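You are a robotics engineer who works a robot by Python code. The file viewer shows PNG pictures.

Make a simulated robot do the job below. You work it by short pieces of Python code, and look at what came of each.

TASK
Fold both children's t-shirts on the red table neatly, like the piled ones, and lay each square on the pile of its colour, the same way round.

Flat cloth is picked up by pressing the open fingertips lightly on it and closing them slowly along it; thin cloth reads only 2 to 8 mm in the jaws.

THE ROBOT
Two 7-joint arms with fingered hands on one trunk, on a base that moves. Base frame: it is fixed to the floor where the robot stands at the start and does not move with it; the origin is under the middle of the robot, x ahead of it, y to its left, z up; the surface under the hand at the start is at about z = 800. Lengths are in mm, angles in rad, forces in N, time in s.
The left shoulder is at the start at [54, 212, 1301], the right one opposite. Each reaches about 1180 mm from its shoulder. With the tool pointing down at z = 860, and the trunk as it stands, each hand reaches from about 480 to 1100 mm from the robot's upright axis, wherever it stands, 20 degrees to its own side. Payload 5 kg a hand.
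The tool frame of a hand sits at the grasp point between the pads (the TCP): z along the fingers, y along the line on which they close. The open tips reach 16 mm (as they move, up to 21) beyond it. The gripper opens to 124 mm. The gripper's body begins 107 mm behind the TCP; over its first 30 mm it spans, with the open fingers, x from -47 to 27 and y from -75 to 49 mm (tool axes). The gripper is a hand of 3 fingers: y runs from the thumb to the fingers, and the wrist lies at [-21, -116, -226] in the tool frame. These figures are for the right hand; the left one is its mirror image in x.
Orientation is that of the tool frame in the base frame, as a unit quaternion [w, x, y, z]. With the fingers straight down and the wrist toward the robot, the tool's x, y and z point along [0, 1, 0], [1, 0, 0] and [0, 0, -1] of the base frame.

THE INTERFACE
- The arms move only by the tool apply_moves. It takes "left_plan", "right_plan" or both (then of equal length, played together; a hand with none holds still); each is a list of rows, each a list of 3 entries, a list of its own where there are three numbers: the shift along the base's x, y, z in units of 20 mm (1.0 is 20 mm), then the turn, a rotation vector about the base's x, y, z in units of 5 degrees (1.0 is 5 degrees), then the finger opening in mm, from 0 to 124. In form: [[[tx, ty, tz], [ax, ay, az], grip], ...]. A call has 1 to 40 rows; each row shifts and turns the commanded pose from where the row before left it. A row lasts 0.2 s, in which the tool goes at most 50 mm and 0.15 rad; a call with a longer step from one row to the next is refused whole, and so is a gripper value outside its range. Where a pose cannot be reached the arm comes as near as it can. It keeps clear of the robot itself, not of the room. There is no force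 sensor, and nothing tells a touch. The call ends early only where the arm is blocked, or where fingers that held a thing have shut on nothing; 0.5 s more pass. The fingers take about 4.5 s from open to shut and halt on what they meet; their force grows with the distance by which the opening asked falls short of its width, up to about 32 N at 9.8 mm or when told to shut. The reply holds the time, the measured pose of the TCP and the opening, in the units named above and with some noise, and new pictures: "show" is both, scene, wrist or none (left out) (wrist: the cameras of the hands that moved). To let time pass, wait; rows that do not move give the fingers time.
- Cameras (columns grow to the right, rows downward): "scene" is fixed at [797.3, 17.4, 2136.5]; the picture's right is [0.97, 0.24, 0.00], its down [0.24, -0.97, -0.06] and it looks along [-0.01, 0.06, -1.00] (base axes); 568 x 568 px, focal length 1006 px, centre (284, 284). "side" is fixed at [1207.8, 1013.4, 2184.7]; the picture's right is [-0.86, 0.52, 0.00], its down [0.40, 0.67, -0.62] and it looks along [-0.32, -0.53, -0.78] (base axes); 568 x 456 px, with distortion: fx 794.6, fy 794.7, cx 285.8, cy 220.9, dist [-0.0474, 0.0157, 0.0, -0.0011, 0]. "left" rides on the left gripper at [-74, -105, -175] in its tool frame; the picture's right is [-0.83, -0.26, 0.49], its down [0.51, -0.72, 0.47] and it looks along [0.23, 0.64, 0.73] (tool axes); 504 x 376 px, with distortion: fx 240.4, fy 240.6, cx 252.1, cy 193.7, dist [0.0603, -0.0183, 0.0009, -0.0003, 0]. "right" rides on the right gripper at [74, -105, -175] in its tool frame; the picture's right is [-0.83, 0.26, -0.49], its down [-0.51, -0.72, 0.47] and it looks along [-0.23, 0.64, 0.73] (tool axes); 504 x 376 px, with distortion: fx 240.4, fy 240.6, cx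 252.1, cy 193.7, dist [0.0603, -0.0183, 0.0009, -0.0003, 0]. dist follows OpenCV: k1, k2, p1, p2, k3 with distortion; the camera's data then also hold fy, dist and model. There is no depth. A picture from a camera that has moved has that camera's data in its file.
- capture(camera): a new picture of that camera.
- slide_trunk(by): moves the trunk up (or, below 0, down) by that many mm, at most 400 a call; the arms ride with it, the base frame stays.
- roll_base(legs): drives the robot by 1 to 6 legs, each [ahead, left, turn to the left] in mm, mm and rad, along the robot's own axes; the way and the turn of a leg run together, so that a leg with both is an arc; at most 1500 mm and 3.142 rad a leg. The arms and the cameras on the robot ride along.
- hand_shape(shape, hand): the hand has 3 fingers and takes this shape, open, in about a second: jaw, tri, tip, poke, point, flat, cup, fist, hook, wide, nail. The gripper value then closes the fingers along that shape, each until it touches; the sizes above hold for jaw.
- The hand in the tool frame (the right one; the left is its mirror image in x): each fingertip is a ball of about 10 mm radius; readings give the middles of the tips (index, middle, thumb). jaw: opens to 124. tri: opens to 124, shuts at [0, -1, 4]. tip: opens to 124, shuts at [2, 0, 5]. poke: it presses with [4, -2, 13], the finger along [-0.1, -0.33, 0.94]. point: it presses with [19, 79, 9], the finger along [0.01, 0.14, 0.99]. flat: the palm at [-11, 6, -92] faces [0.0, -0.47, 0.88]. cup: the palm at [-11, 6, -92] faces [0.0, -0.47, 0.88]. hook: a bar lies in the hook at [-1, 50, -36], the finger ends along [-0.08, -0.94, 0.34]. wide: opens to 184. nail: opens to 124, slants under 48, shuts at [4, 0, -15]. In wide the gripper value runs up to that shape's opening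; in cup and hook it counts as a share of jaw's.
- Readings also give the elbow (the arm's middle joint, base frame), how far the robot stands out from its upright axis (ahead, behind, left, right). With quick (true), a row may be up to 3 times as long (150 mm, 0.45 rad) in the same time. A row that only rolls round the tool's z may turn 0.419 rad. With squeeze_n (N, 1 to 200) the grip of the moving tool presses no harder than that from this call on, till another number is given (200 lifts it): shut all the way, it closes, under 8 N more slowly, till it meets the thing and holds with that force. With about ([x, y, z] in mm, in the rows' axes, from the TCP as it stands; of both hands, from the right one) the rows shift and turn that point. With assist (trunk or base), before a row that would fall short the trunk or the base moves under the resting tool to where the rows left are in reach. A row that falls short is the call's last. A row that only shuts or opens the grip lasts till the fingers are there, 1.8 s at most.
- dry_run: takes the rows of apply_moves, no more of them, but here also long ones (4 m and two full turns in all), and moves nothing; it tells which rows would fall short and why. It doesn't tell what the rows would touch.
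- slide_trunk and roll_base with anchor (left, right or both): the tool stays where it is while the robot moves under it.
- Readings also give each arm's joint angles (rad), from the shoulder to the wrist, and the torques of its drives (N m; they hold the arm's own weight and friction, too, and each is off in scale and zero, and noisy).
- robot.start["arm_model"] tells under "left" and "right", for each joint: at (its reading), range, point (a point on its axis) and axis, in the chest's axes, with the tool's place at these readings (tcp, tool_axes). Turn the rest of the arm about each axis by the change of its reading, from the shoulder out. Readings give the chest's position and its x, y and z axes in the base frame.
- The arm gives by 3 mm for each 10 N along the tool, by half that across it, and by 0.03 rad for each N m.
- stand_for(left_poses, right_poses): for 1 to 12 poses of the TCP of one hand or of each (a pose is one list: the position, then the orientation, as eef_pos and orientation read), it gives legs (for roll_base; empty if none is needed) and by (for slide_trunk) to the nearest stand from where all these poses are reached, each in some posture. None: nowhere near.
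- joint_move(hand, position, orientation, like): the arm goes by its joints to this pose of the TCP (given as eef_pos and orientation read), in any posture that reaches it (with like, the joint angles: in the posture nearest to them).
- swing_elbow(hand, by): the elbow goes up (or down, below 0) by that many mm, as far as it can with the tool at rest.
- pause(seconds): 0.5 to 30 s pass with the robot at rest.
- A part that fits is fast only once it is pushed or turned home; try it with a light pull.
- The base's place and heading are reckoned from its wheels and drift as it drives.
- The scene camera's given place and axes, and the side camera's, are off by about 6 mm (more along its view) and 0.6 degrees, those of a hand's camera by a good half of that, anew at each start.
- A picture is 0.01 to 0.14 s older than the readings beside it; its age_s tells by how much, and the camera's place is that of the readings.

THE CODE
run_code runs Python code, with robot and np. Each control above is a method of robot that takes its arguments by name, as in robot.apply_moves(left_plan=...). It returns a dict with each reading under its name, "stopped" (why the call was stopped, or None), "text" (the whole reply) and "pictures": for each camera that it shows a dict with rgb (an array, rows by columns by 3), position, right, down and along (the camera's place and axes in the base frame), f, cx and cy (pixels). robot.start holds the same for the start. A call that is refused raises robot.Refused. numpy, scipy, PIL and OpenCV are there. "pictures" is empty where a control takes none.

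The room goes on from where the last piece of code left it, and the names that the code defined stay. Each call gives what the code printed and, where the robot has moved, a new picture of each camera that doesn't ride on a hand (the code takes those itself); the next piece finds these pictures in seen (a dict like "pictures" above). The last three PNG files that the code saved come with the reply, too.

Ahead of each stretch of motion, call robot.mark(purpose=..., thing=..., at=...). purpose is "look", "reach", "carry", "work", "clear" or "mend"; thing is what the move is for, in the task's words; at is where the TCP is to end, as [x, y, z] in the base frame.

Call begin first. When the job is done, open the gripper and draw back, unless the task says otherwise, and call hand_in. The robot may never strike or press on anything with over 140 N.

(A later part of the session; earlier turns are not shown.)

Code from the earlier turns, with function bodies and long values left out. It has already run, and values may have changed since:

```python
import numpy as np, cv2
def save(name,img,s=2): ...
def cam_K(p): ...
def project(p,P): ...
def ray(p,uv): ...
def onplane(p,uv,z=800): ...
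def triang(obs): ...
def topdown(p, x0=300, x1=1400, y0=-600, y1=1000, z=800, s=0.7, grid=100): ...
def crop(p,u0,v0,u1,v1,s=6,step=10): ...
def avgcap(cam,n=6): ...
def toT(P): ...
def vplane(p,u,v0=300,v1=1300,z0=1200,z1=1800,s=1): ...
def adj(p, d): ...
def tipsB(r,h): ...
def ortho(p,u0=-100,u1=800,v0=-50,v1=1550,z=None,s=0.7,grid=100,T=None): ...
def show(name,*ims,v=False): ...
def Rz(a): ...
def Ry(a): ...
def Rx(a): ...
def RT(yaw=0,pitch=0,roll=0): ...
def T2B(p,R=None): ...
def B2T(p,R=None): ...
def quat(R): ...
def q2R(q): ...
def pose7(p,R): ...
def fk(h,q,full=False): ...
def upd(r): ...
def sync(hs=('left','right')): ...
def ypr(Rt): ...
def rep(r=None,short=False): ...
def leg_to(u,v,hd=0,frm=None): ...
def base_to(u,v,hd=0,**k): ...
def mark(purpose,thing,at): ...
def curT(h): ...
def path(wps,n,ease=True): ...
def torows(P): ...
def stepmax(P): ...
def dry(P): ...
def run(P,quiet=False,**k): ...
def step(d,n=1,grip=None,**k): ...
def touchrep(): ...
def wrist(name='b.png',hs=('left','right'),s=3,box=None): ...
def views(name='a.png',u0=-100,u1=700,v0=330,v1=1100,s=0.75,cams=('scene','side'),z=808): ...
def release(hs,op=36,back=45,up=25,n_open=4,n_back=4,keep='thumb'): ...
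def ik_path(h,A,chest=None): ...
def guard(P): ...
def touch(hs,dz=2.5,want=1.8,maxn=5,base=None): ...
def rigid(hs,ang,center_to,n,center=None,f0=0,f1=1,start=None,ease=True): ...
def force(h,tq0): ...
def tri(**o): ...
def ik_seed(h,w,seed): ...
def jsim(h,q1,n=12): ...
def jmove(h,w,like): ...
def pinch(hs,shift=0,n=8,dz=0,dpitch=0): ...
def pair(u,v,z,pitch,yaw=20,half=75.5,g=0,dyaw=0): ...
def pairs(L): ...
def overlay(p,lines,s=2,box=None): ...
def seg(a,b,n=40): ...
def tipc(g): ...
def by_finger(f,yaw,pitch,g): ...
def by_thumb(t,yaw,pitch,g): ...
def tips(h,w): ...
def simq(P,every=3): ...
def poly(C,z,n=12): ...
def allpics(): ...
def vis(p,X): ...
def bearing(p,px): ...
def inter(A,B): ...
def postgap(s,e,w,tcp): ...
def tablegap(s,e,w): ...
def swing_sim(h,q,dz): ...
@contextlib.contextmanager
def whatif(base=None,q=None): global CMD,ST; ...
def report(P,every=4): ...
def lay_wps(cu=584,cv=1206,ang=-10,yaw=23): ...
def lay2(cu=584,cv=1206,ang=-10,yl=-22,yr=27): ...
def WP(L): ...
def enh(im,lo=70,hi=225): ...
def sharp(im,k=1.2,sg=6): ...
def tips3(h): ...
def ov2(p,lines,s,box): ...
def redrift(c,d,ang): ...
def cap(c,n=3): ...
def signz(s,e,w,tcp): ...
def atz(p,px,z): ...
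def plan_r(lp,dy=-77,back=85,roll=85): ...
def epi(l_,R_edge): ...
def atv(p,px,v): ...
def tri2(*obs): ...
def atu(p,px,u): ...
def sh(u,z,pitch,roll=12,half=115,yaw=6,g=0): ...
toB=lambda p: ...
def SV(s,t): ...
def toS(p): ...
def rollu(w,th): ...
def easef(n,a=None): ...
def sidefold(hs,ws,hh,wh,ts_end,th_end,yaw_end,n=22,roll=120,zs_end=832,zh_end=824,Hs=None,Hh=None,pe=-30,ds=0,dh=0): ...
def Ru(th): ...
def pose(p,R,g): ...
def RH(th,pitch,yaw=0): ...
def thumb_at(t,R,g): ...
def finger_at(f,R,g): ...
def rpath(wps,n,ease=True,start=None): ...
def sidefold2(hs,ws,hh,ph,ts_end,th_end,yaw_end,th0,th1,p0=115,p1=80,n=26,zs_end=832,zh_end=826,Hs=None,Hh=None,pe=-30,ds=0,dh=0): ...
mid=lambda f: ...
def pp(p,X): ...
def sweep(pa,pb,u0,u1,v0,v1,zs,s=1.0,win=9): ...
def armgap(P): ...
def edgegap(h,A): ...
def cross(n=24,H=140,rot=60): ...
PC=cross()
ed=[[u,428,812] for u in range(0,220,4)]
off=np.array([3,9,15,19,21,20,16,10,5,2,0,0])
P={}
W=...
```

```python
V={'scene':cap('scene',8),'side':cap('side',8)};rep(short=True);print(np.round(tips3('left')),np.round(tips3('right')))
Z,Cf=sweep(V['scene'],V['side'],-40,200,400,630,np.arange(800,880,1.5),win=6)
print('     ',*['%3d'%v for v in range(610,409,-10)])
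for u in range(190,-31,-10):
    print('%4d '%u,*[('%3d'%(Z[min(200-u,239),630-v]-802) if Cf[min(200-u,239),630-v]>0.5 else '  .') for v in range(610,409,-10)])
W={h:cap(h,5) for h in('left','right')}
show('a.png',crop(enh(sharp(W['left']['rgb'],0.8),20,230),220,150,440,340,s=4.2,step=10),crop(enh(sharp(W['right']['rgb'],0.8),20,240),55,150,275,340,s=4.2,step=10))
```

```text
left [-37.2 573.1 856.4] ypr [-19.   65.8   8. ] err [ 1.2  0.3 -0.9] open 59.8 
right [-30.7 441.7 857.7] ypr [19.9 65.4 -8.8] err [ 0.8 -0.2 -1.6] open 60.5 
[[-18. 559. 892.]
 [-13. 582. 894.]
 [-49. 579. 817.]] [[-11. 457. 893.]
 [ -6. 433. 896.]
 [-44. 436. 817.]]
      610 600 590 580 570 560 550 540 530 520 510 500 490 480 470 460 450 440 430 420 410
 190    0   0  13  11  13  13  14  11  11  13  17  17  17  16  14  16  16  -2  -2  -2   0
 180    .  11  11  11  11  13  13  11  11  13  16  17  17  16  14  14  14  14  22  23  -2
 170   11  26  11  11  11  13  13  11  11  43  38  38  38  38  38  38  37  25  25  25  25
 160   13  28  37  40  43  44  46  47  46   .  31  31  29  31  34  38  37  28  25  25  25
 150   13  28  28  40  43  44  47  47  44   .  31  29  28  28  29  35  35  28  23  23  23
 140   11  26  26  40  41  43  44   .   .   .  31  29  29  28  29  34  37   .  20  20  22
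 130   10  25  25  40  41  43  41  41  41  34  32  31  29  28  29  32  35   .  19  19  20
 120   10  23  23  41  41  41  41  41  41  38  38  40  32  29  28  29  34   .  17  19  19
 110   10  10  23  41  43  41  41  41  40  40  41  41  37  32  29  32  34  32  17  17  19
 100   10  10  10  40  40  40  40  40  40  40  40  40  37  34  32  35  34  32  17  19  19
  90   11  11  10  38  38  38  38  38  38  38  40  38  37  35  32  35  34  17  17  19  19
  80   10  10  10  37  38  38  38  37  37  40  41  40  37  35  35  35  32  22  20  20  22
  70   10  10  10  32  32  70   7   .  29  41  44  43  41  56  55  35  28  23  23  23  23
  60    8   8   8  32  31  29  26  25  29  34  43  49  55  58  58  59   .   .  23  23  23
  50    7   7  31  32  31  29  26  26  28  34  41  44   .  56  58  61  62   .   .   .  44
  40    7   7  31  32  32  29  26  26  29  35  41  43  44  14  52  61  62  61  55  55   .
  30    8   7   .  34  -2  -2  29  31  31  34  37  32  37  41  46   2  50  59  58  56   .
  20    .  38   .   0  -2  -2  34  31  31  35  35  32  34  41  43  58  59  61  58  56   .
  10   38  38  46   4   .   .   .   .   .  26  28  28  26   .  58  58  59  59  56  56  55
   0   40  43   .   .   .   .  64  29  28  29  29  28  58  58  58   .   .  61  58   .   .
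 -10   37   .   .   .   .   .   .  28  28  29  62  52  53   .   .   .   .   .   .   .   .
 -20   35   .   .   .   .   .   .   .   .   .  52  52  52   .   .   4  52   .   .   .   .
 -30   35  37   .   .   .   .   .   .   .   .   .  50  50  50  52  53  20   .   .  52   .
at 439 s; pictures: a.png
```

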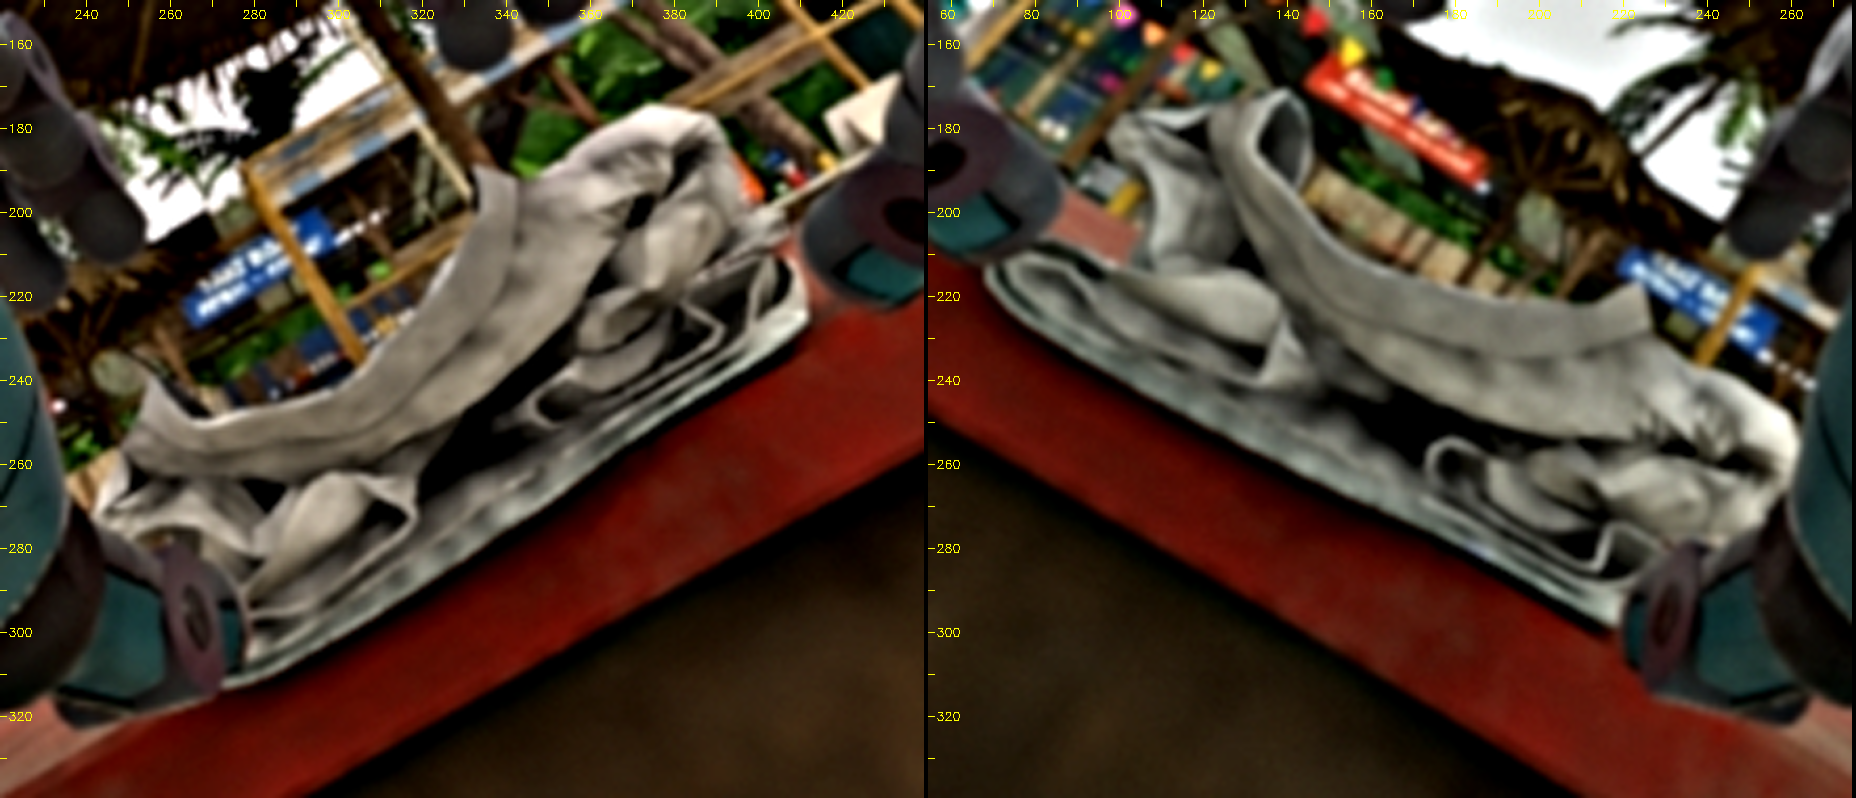

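```python
YW={'left':-22,'right':22};VV={'left':570,'right':448}
def fp(h,u,z,p,g,dv=0): return by_finger((u,VV[h]+dv,z),YW[h],p,g)
wl=[fp('left',5,888,60,85),fp('left',30,876,56,104),fp('left',30,850,56,104),fp('left',27,829,57,104)]
wr=[fp('right',10,890,60,85),fp('right',38,880,55,104),fp('right',38,853,55,104),fp('right',35,832,56,104)]
P=rpath({'left':wl,'right':wr},16);print(stepmax(P),armgap(P).min(),[edgegap(h,P[h]) for h in P]);report(P,0)
for h in P: print([tips(h,w)[2][[0,2]].round().tolist() for w in P[h][::2]])
mark('reach','folded white t-shirt',[0,510,812])
if dry(P):
    run(P,quiet=True);touchrep();print(np.round(tips3('left'),1),np.round(tips3('right'),1))
    W=wrist('b.png',box=(0,0,504,376),s=1.9);V=views('a.png',-100,280,360,680,s=2.8,z=825)
```

```text
(np.float64(11.363115792158212), np.float64(0.03348521186428602)) 76.0 [np.float64(16.9), np.float64(19.3)]
left post gap 597 table gap 178 sign top 912 ikerr 0 min q4 1.99
right post gap 1027 table gap 171 sign top 914 ikerr 0 min q4 1.99
[[-53.0, 814.0], [-53.0, 812.0], [-50.0, 807.0], [-46.0, 799.0], [-38.0, 784.0], [-36.0, 765.0], [-36.0, 744.0], [-37.0, 727.0]]
[[-46.0, 816.0], [-46.0, 814.0], [-44.0, 809.0], [-41.0, 801.0], [-33.0, 788.0], [-29.0, 770.0], [-29.0, 748.0], [-30.0, 731.0]]
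step [11.363  0.033]
every row is in reach
l cmd z 779.6 err [ 1.3 -0.  -0.7] op 103.8 tips [[-9.4, 61.5, 4.4], [15.5, 61.7, 4.9], [-0.1, -63.0, 3.8]] tq [ 7.1 17.4  9.2 16.1 -0.7 -1.2  0.1]
r cmd z 783.3 err [ 0.9 -0.5 -1.4] op 104.0 tips [[8.1, 62.0, 5.1], [-15.8, 61.0, 4.6], [-1.3, -63.0, 4.5]] tq [13.7 17.5  9.6 21.7 -1.2 -0.7  0.1]
[[ 24.4 561.6 828.1]
 [ 34.2 584.5 827.8]
 [-35.8 595.5 724. ]] [[ 33.1 455.4 830.3]
 [ 41.1 432.9 830. ]
 [-28.5 419.6 727.2]]
at 443 s; pictures: scene, side, b.png, a.png
```

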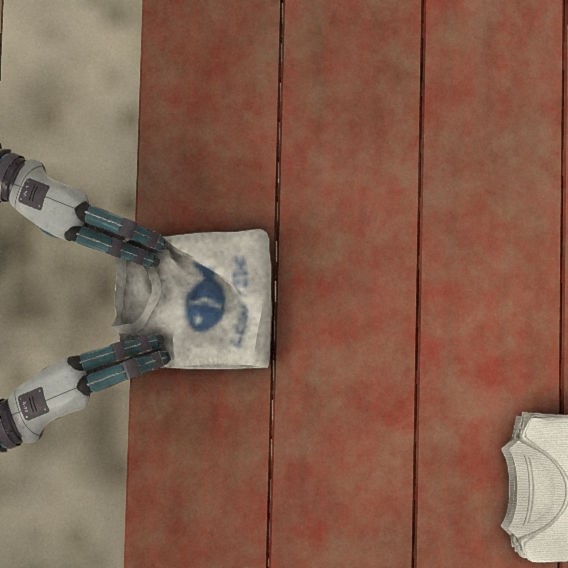

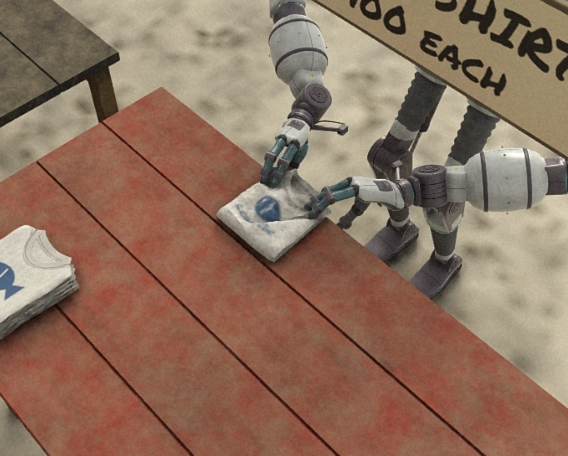

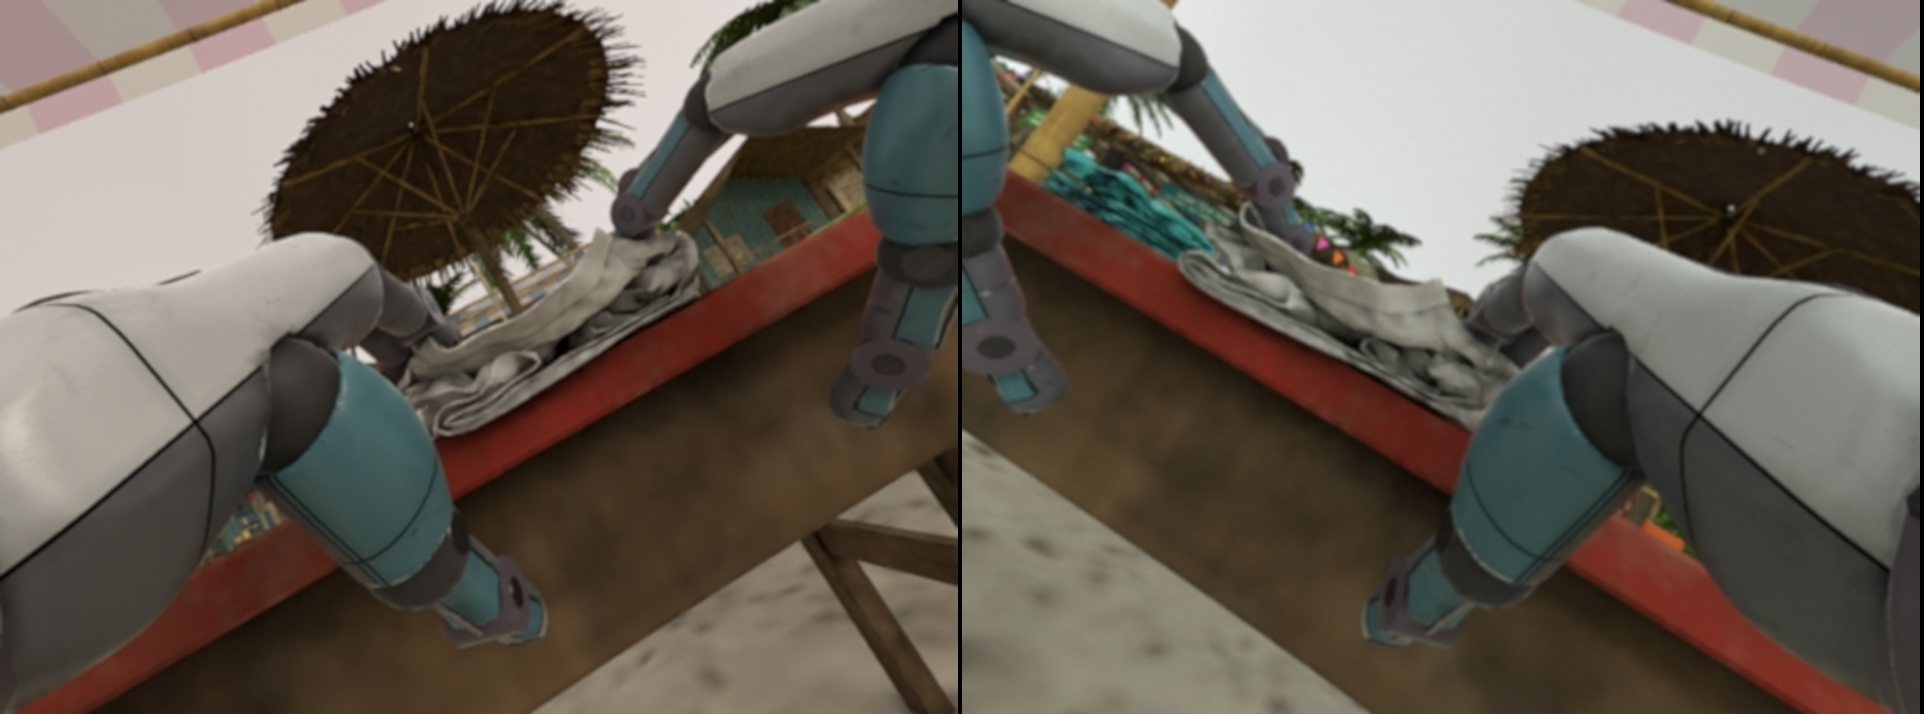

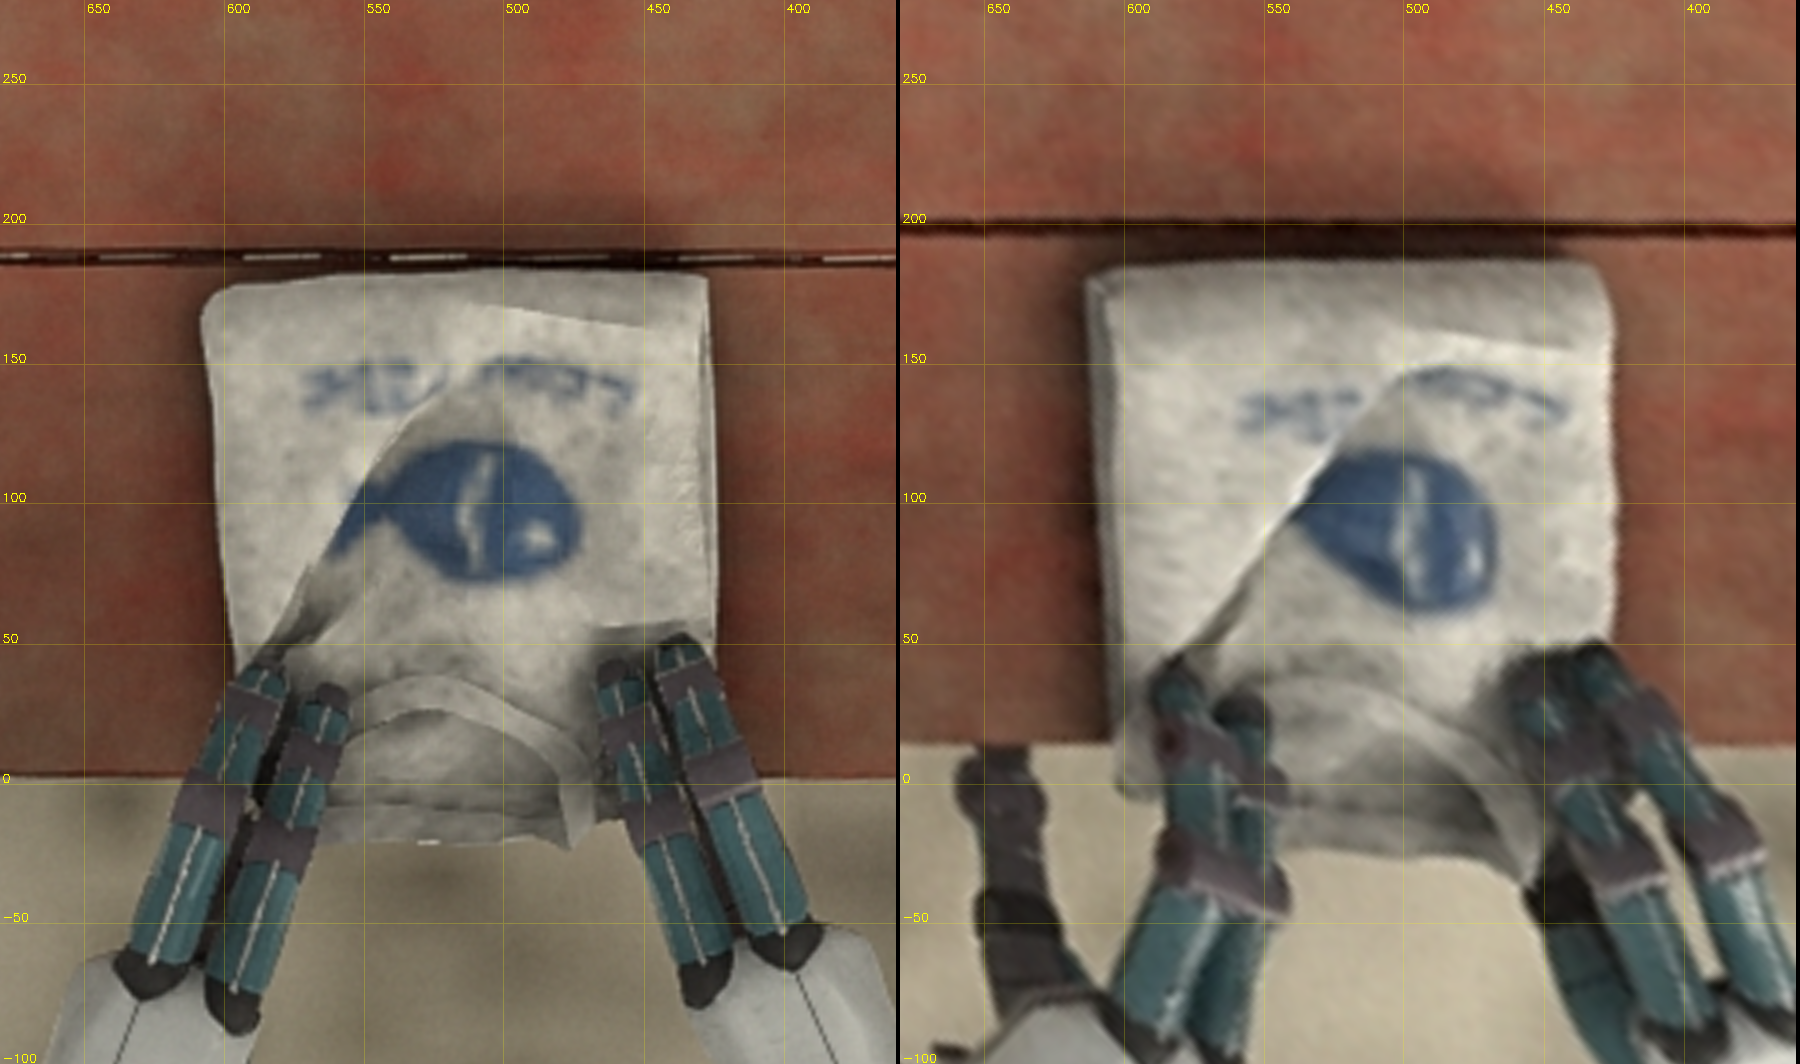

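```python
P=rpath({'left':[fp('left',21,827,57,104),fp('left',19,818,58,104)],'right':[fp('right',30,830,56,104),fp('right',28,822,57,104)]},6)
mark('work','folded white t-shirt',[0,510,812])
run(P,quiet=True);touchrep();print(np.round(tips3('left'),1),np.round(tips3('right'),1))
```

```text
l cmd z 768.0 err [ 1.3  0.4 -0.3] op 104.5 tips [[-9.9, 62.3, 5.2], [16.1, 62.8, 5.5], [-0.1, -63.0, 3.8]] tq [ 6.3 16.4  8.1 14.6 -0.8 -1.2  0.3]
r cmd z 772.6 err [ 0.3 -0.5 -0.8] op 104.3 tips [[9.4, 63.1, 3.5], [-14.5, 61.4, 4.7], [-1.3, -63.0, 4.5]] tq [10.9 17.6  6.8 19.2 -0.8 -0.5  0.2]
[[ 17.1 560.8 817.6]
 [ 27.4 584.7 817.9]
 [-42.1 595.6 712.4]] [[ 24.4 456.3 822.7]
 [ 33.5 434.1 820.6]
 [-34.7 420.5 716.6]]
at 445 s; pictures: scene, side
```

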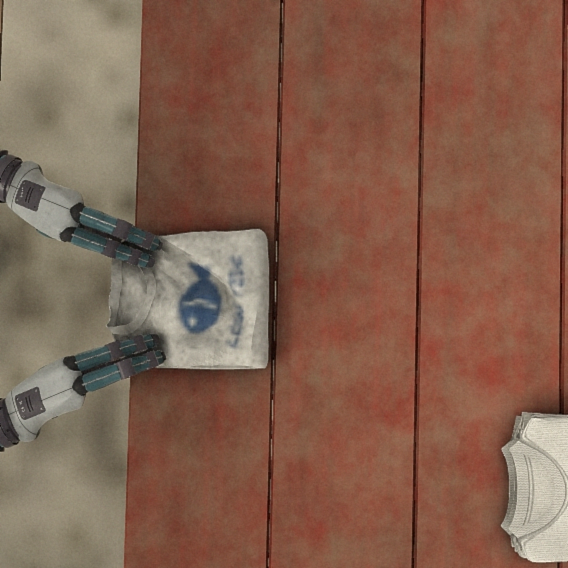

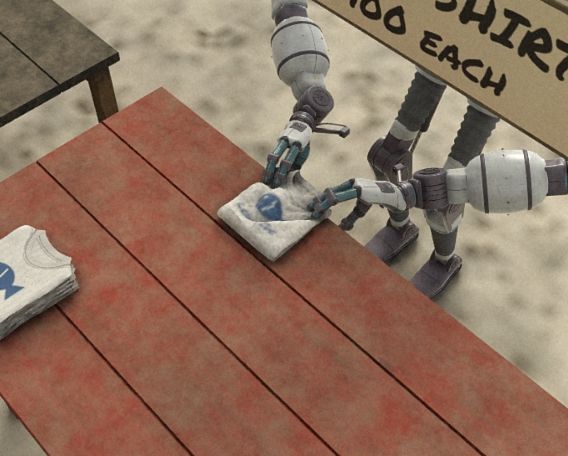

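```python
P=rpath({'left':[fp('left',17,816,58,104),fp('left',1,816,60,104)],'right':[fp('right',25,821,57,104),fp('right',2,821,60,104)]},8)
run(P,quiet=True);touchrep();print(np.round(tips3('left'),1),np.round(tips3('right'),1))
W=wrist('b.png',box=(0,0,504,376),s=1.9);V=views('a.png',-100,280,360,680,s=2.8,z=820)
```

```text
l cmd z 764.7 err [ 0.6 -0.2  0.6] op 103.4 tips [[-8.3, 60.8, 4.9], [16.3, 60.9, 4.7], [-0.1, -63.0, 3.8]] tq [ 5.  17.4  7.6 13.8 -0.4 -0.8  0.2]
r cmd z 769.7 err [ 0.8 -1.1  0.2] op 105.1 tips [[8.3, 61.6, 5.7], [-15.0, 62.7, 3.6], [-1.3, -63.0, 4.5]] tq [ 8.9 19.2  6.  18.2 -0.5 -0.4  0. ]
[[ -2.1 562.2 815.5]
 [  7.  585.  815.8]
 [-57.  593.7 708.8]] [[ 3.000e-01  4.549e+02  8.204e+02]
 [ 7.700e+00  4.328e+02  8.225e+02]
 [-5.480e+01  4.221e+02  7.131e+02]]
at 447 s; pictures: scene, side, b.png, a.png
```

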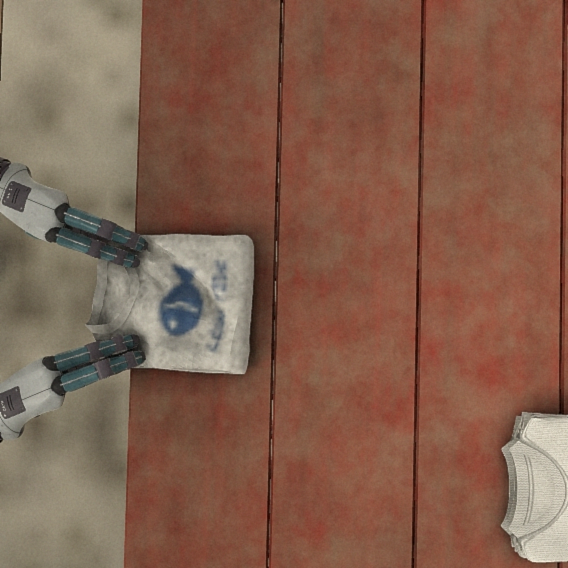

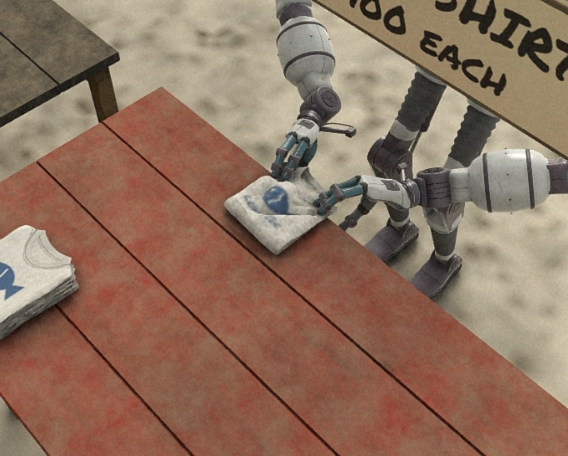

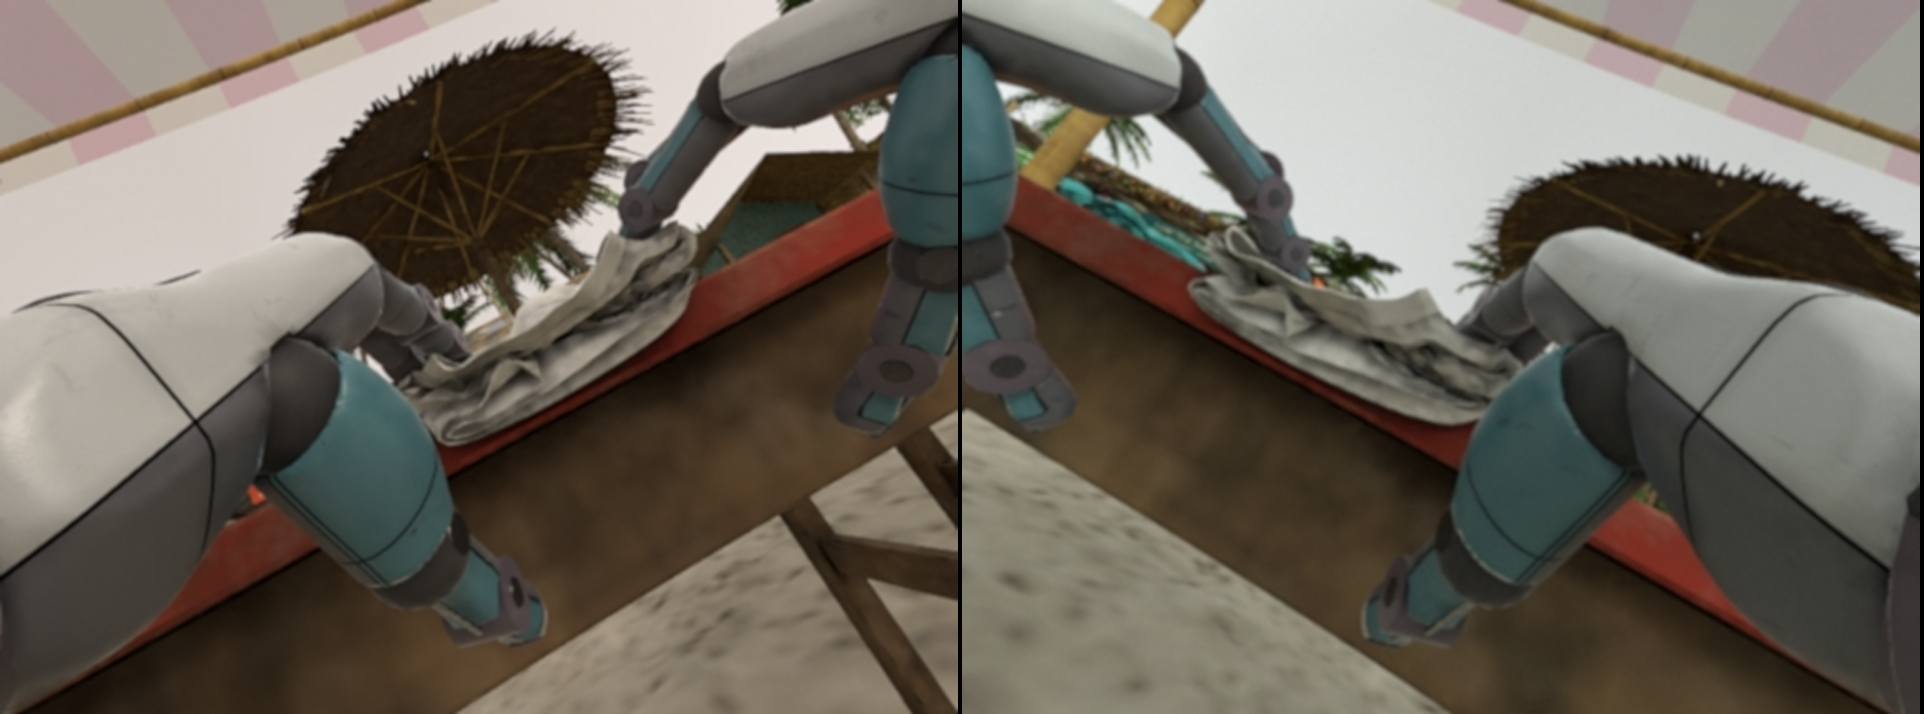

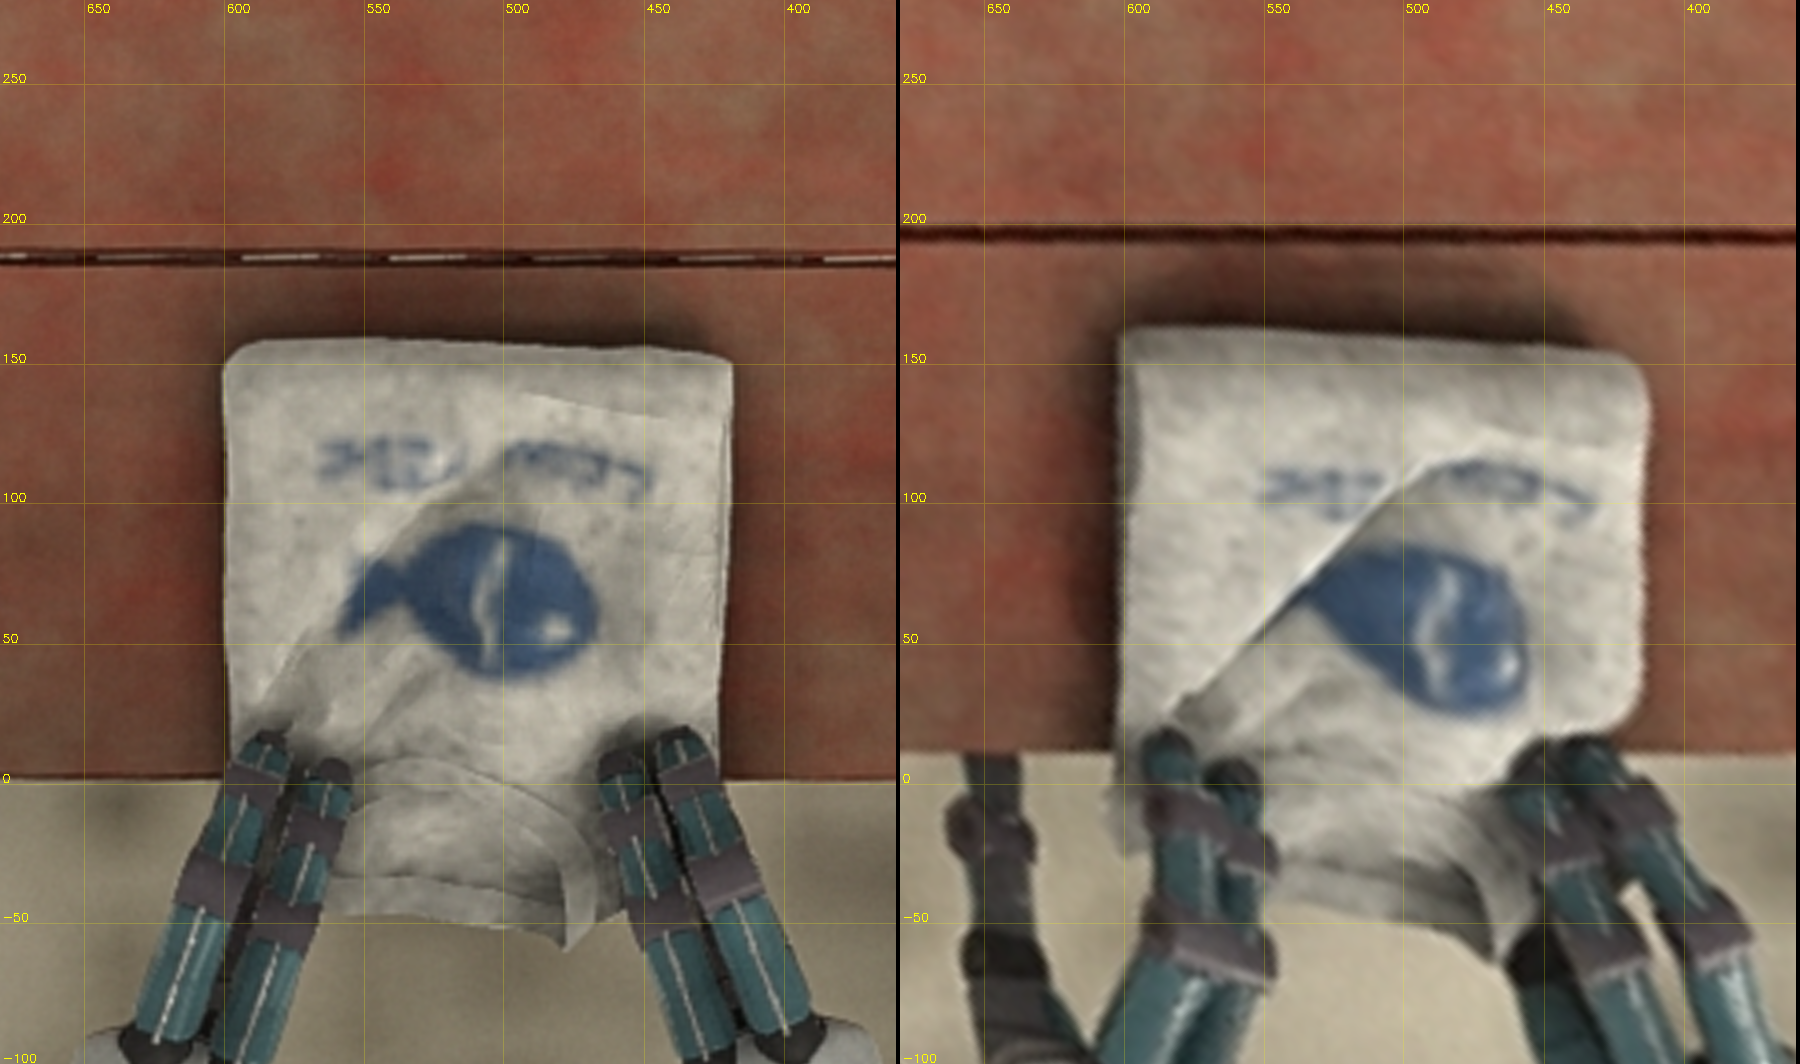

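```python
W={h:cap(h,6) for h in('left','right')}
print('left corner',tri(left=(232,229),right=(119.5,150)))
vs=range(425,600,4)
L=[([[0,v,802] for v in vs],(0,255,0)),([[-14,v,790] for v in vs],(255,0,0)),([[-28,v,790] for v in vs],(0,160,255))]
show('a.png',overlay(W['left'],L,s=5,box=(200,105,385,250)),overlay(W['right'],L,s=5,box=(105,105,290,250)))
# trace the lower outline of the hem in the left picture and match it in the right one along epipolar lines
def lowedge(p,xs,y0,y1):
    im=p['rgb'].astype(float);sat=(im[...,0]-im[...,2])/(im.sum(2)+30);lum=im.mean(2);out=[]
    for x in xs:
        ys=[y for y in range(y0,y1) if lum[y,x]>75 and sat[y,x]<0.11]
        if ys: out.append((x,max(ys)+0.5))
    return np.array(out)
EL=lowedge(W['left'],range(238,364,10),130,245);ER=lowedge(W['right'],range(120,268,1),140,232)
for e in EL:
    best=min((tri(left=tuple(e),right=tuple(r)) for r in ER),key=lambda x:x[1].max()+(0 if -90<x[0][0]<30 else 99));print(e,best)
```

```text
left corner (array([-30.3, 590.3, 784.5]), array([4., 4.]))
[238.  234.5] (array([ 29.8, 586.8, 779.8]), array([2., 2.]))
[248.  228.5] (array([ 24.9, 574. , 779.6]), array([1.6, 1.6]))
[258.  223.5] (array([ 23.5, 561.5, 779. ]), array([1.5, 1.5]))
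[268.  221.5] (array([ 26. , 550.1, 777.4]), array([3.1, 3.1]))
[278.  217.5] (array([  7. , 541.4, 775.7]), array([3.9, 3.9]))
[288.  212.5] (array([-10.5, 533.5, 774.7]), array([4.1, 4.1]))
[298.  207.5] (array([-25.9, 526.5, 773.7]), array([4.3, 4.3]))
[308.  201.5] (array([-40.1, 520. , 773.3]), array([4.1, 4.1]))
[318.  195.5] (array([-52.7, 514.3, 772.9]), array([3.9, 3.9]))
[328.  189.5] (array([-64. , 509.1, 772.5]), array([3.7, 3.7]))
[338.  182.5] (array([-74.6, 504.3, 772.5]), array([3.3, 3.3]))
[348.  174.5] (array([-84.6, 499.8, 772.8]), array([2.5, 2.5]))
[358.  165.5] (array([-89.6, 492.8, 773.7]), array([1.5, 1.5]))
at 447 s; pictures: a.png
```

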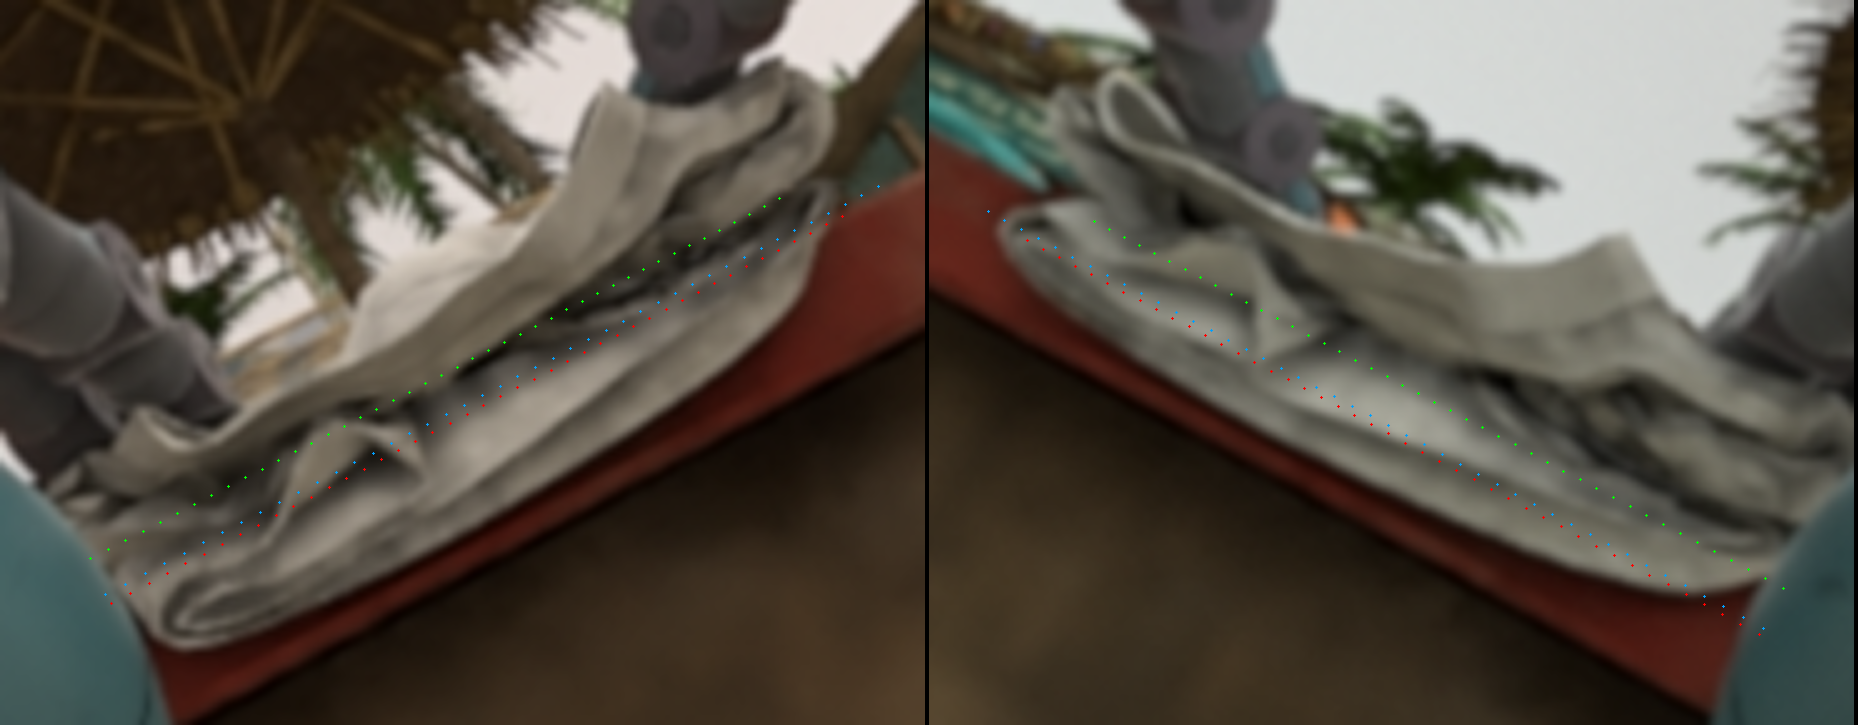

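```python
K=np.array([(104,1.5,60,0),(85,1.8,68,0.5),(66,2,74,0.5),(45,2.5,74,0.5),(25,1.5,68.5,1),(8,-2,62,2),(0,-3.5,60,3)])[::-1]
gs=np.linspace(104,0,21)[1:];Z0={'left':816,'right':821}
P={h:np.array([fp(h,np.interp(g,K[:,0],K[:,1]),Z0[h]+np.interp(g,K[:,0],K[:,3]),np.interp(g,K[:,0],K[:,2]),g) for g in list(gs)+[0,0]]) for h in YW}
print([tips('right',w)[2].round().tolist() for w in P['right'][::2]],armgap(P).min());report(P,0)
mark('reach','folded white t-shirt',P['left'][-1][:3])
if dry(P):
    run(P,quiet=True);touchrep();print(np.round(tips3('left'),1),np.round(tips3('right'),1))
    W=wrist('b.png',box=(0,0,504,376),s=1.9);V=views('a.png',-100,280,360,680,s=2.8,z=820)
```

```text
[[-51.0, 427.0, 716.0], [-40.0, 431.0, 722.0], [-30.0, 435.0, 729.0], [-22.0, 438.0, 737.0], [-19.0, 440.0, 747.0], [-16.0, 441.0, 757.0], [-16.0, 441.0, 768.0], [-15.0, 441.0, 779.0], [-16.0, 442.0, 790.0], [-15.0, 443.0, 801.0], [-14.0, 444.0, 806.0]] 129.0
left post gap 593 table gap 178 sign top 870 ikerr 0 min q4 1.79
right post gap 1025 table gap 178 sign top 875 ikerr 0 min q4 1.80
step [3.911 0.038]
every row is in reach
l cmd z 812.7 err [ 1.2 -0.3  0.7] op 11.0 tips [[-8.8, 11.9, 5.3], [15.7, 13.0, 3.8], [-1.3, -13.1, 1.7]] tq [ 6.9 18.4  8.6 14.8 -0.7 -1.2  0.2]
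r cmd z 817.7 err [ 0.5 -0.7 -1. ] op 10.4 tips [[8.8, 12.1, 4.9], [-15.1, 11.4, 3.5], [1.2, -12.5, 2.0]] tq [11.5 17.3  8.5 21.8 -1.  -0.6  0.1]
[[ -4.3 561.  821.1]
 [  4.2 584.  822.8]
 [-15.9 573.8 801.2]] [[ -5.3 455.9 824.7]
 [  2.2 433.1 824.9]
 [-16.1 443.3 804.9]]
at 453 s; pictures: scene, side, b.png, a.png
```

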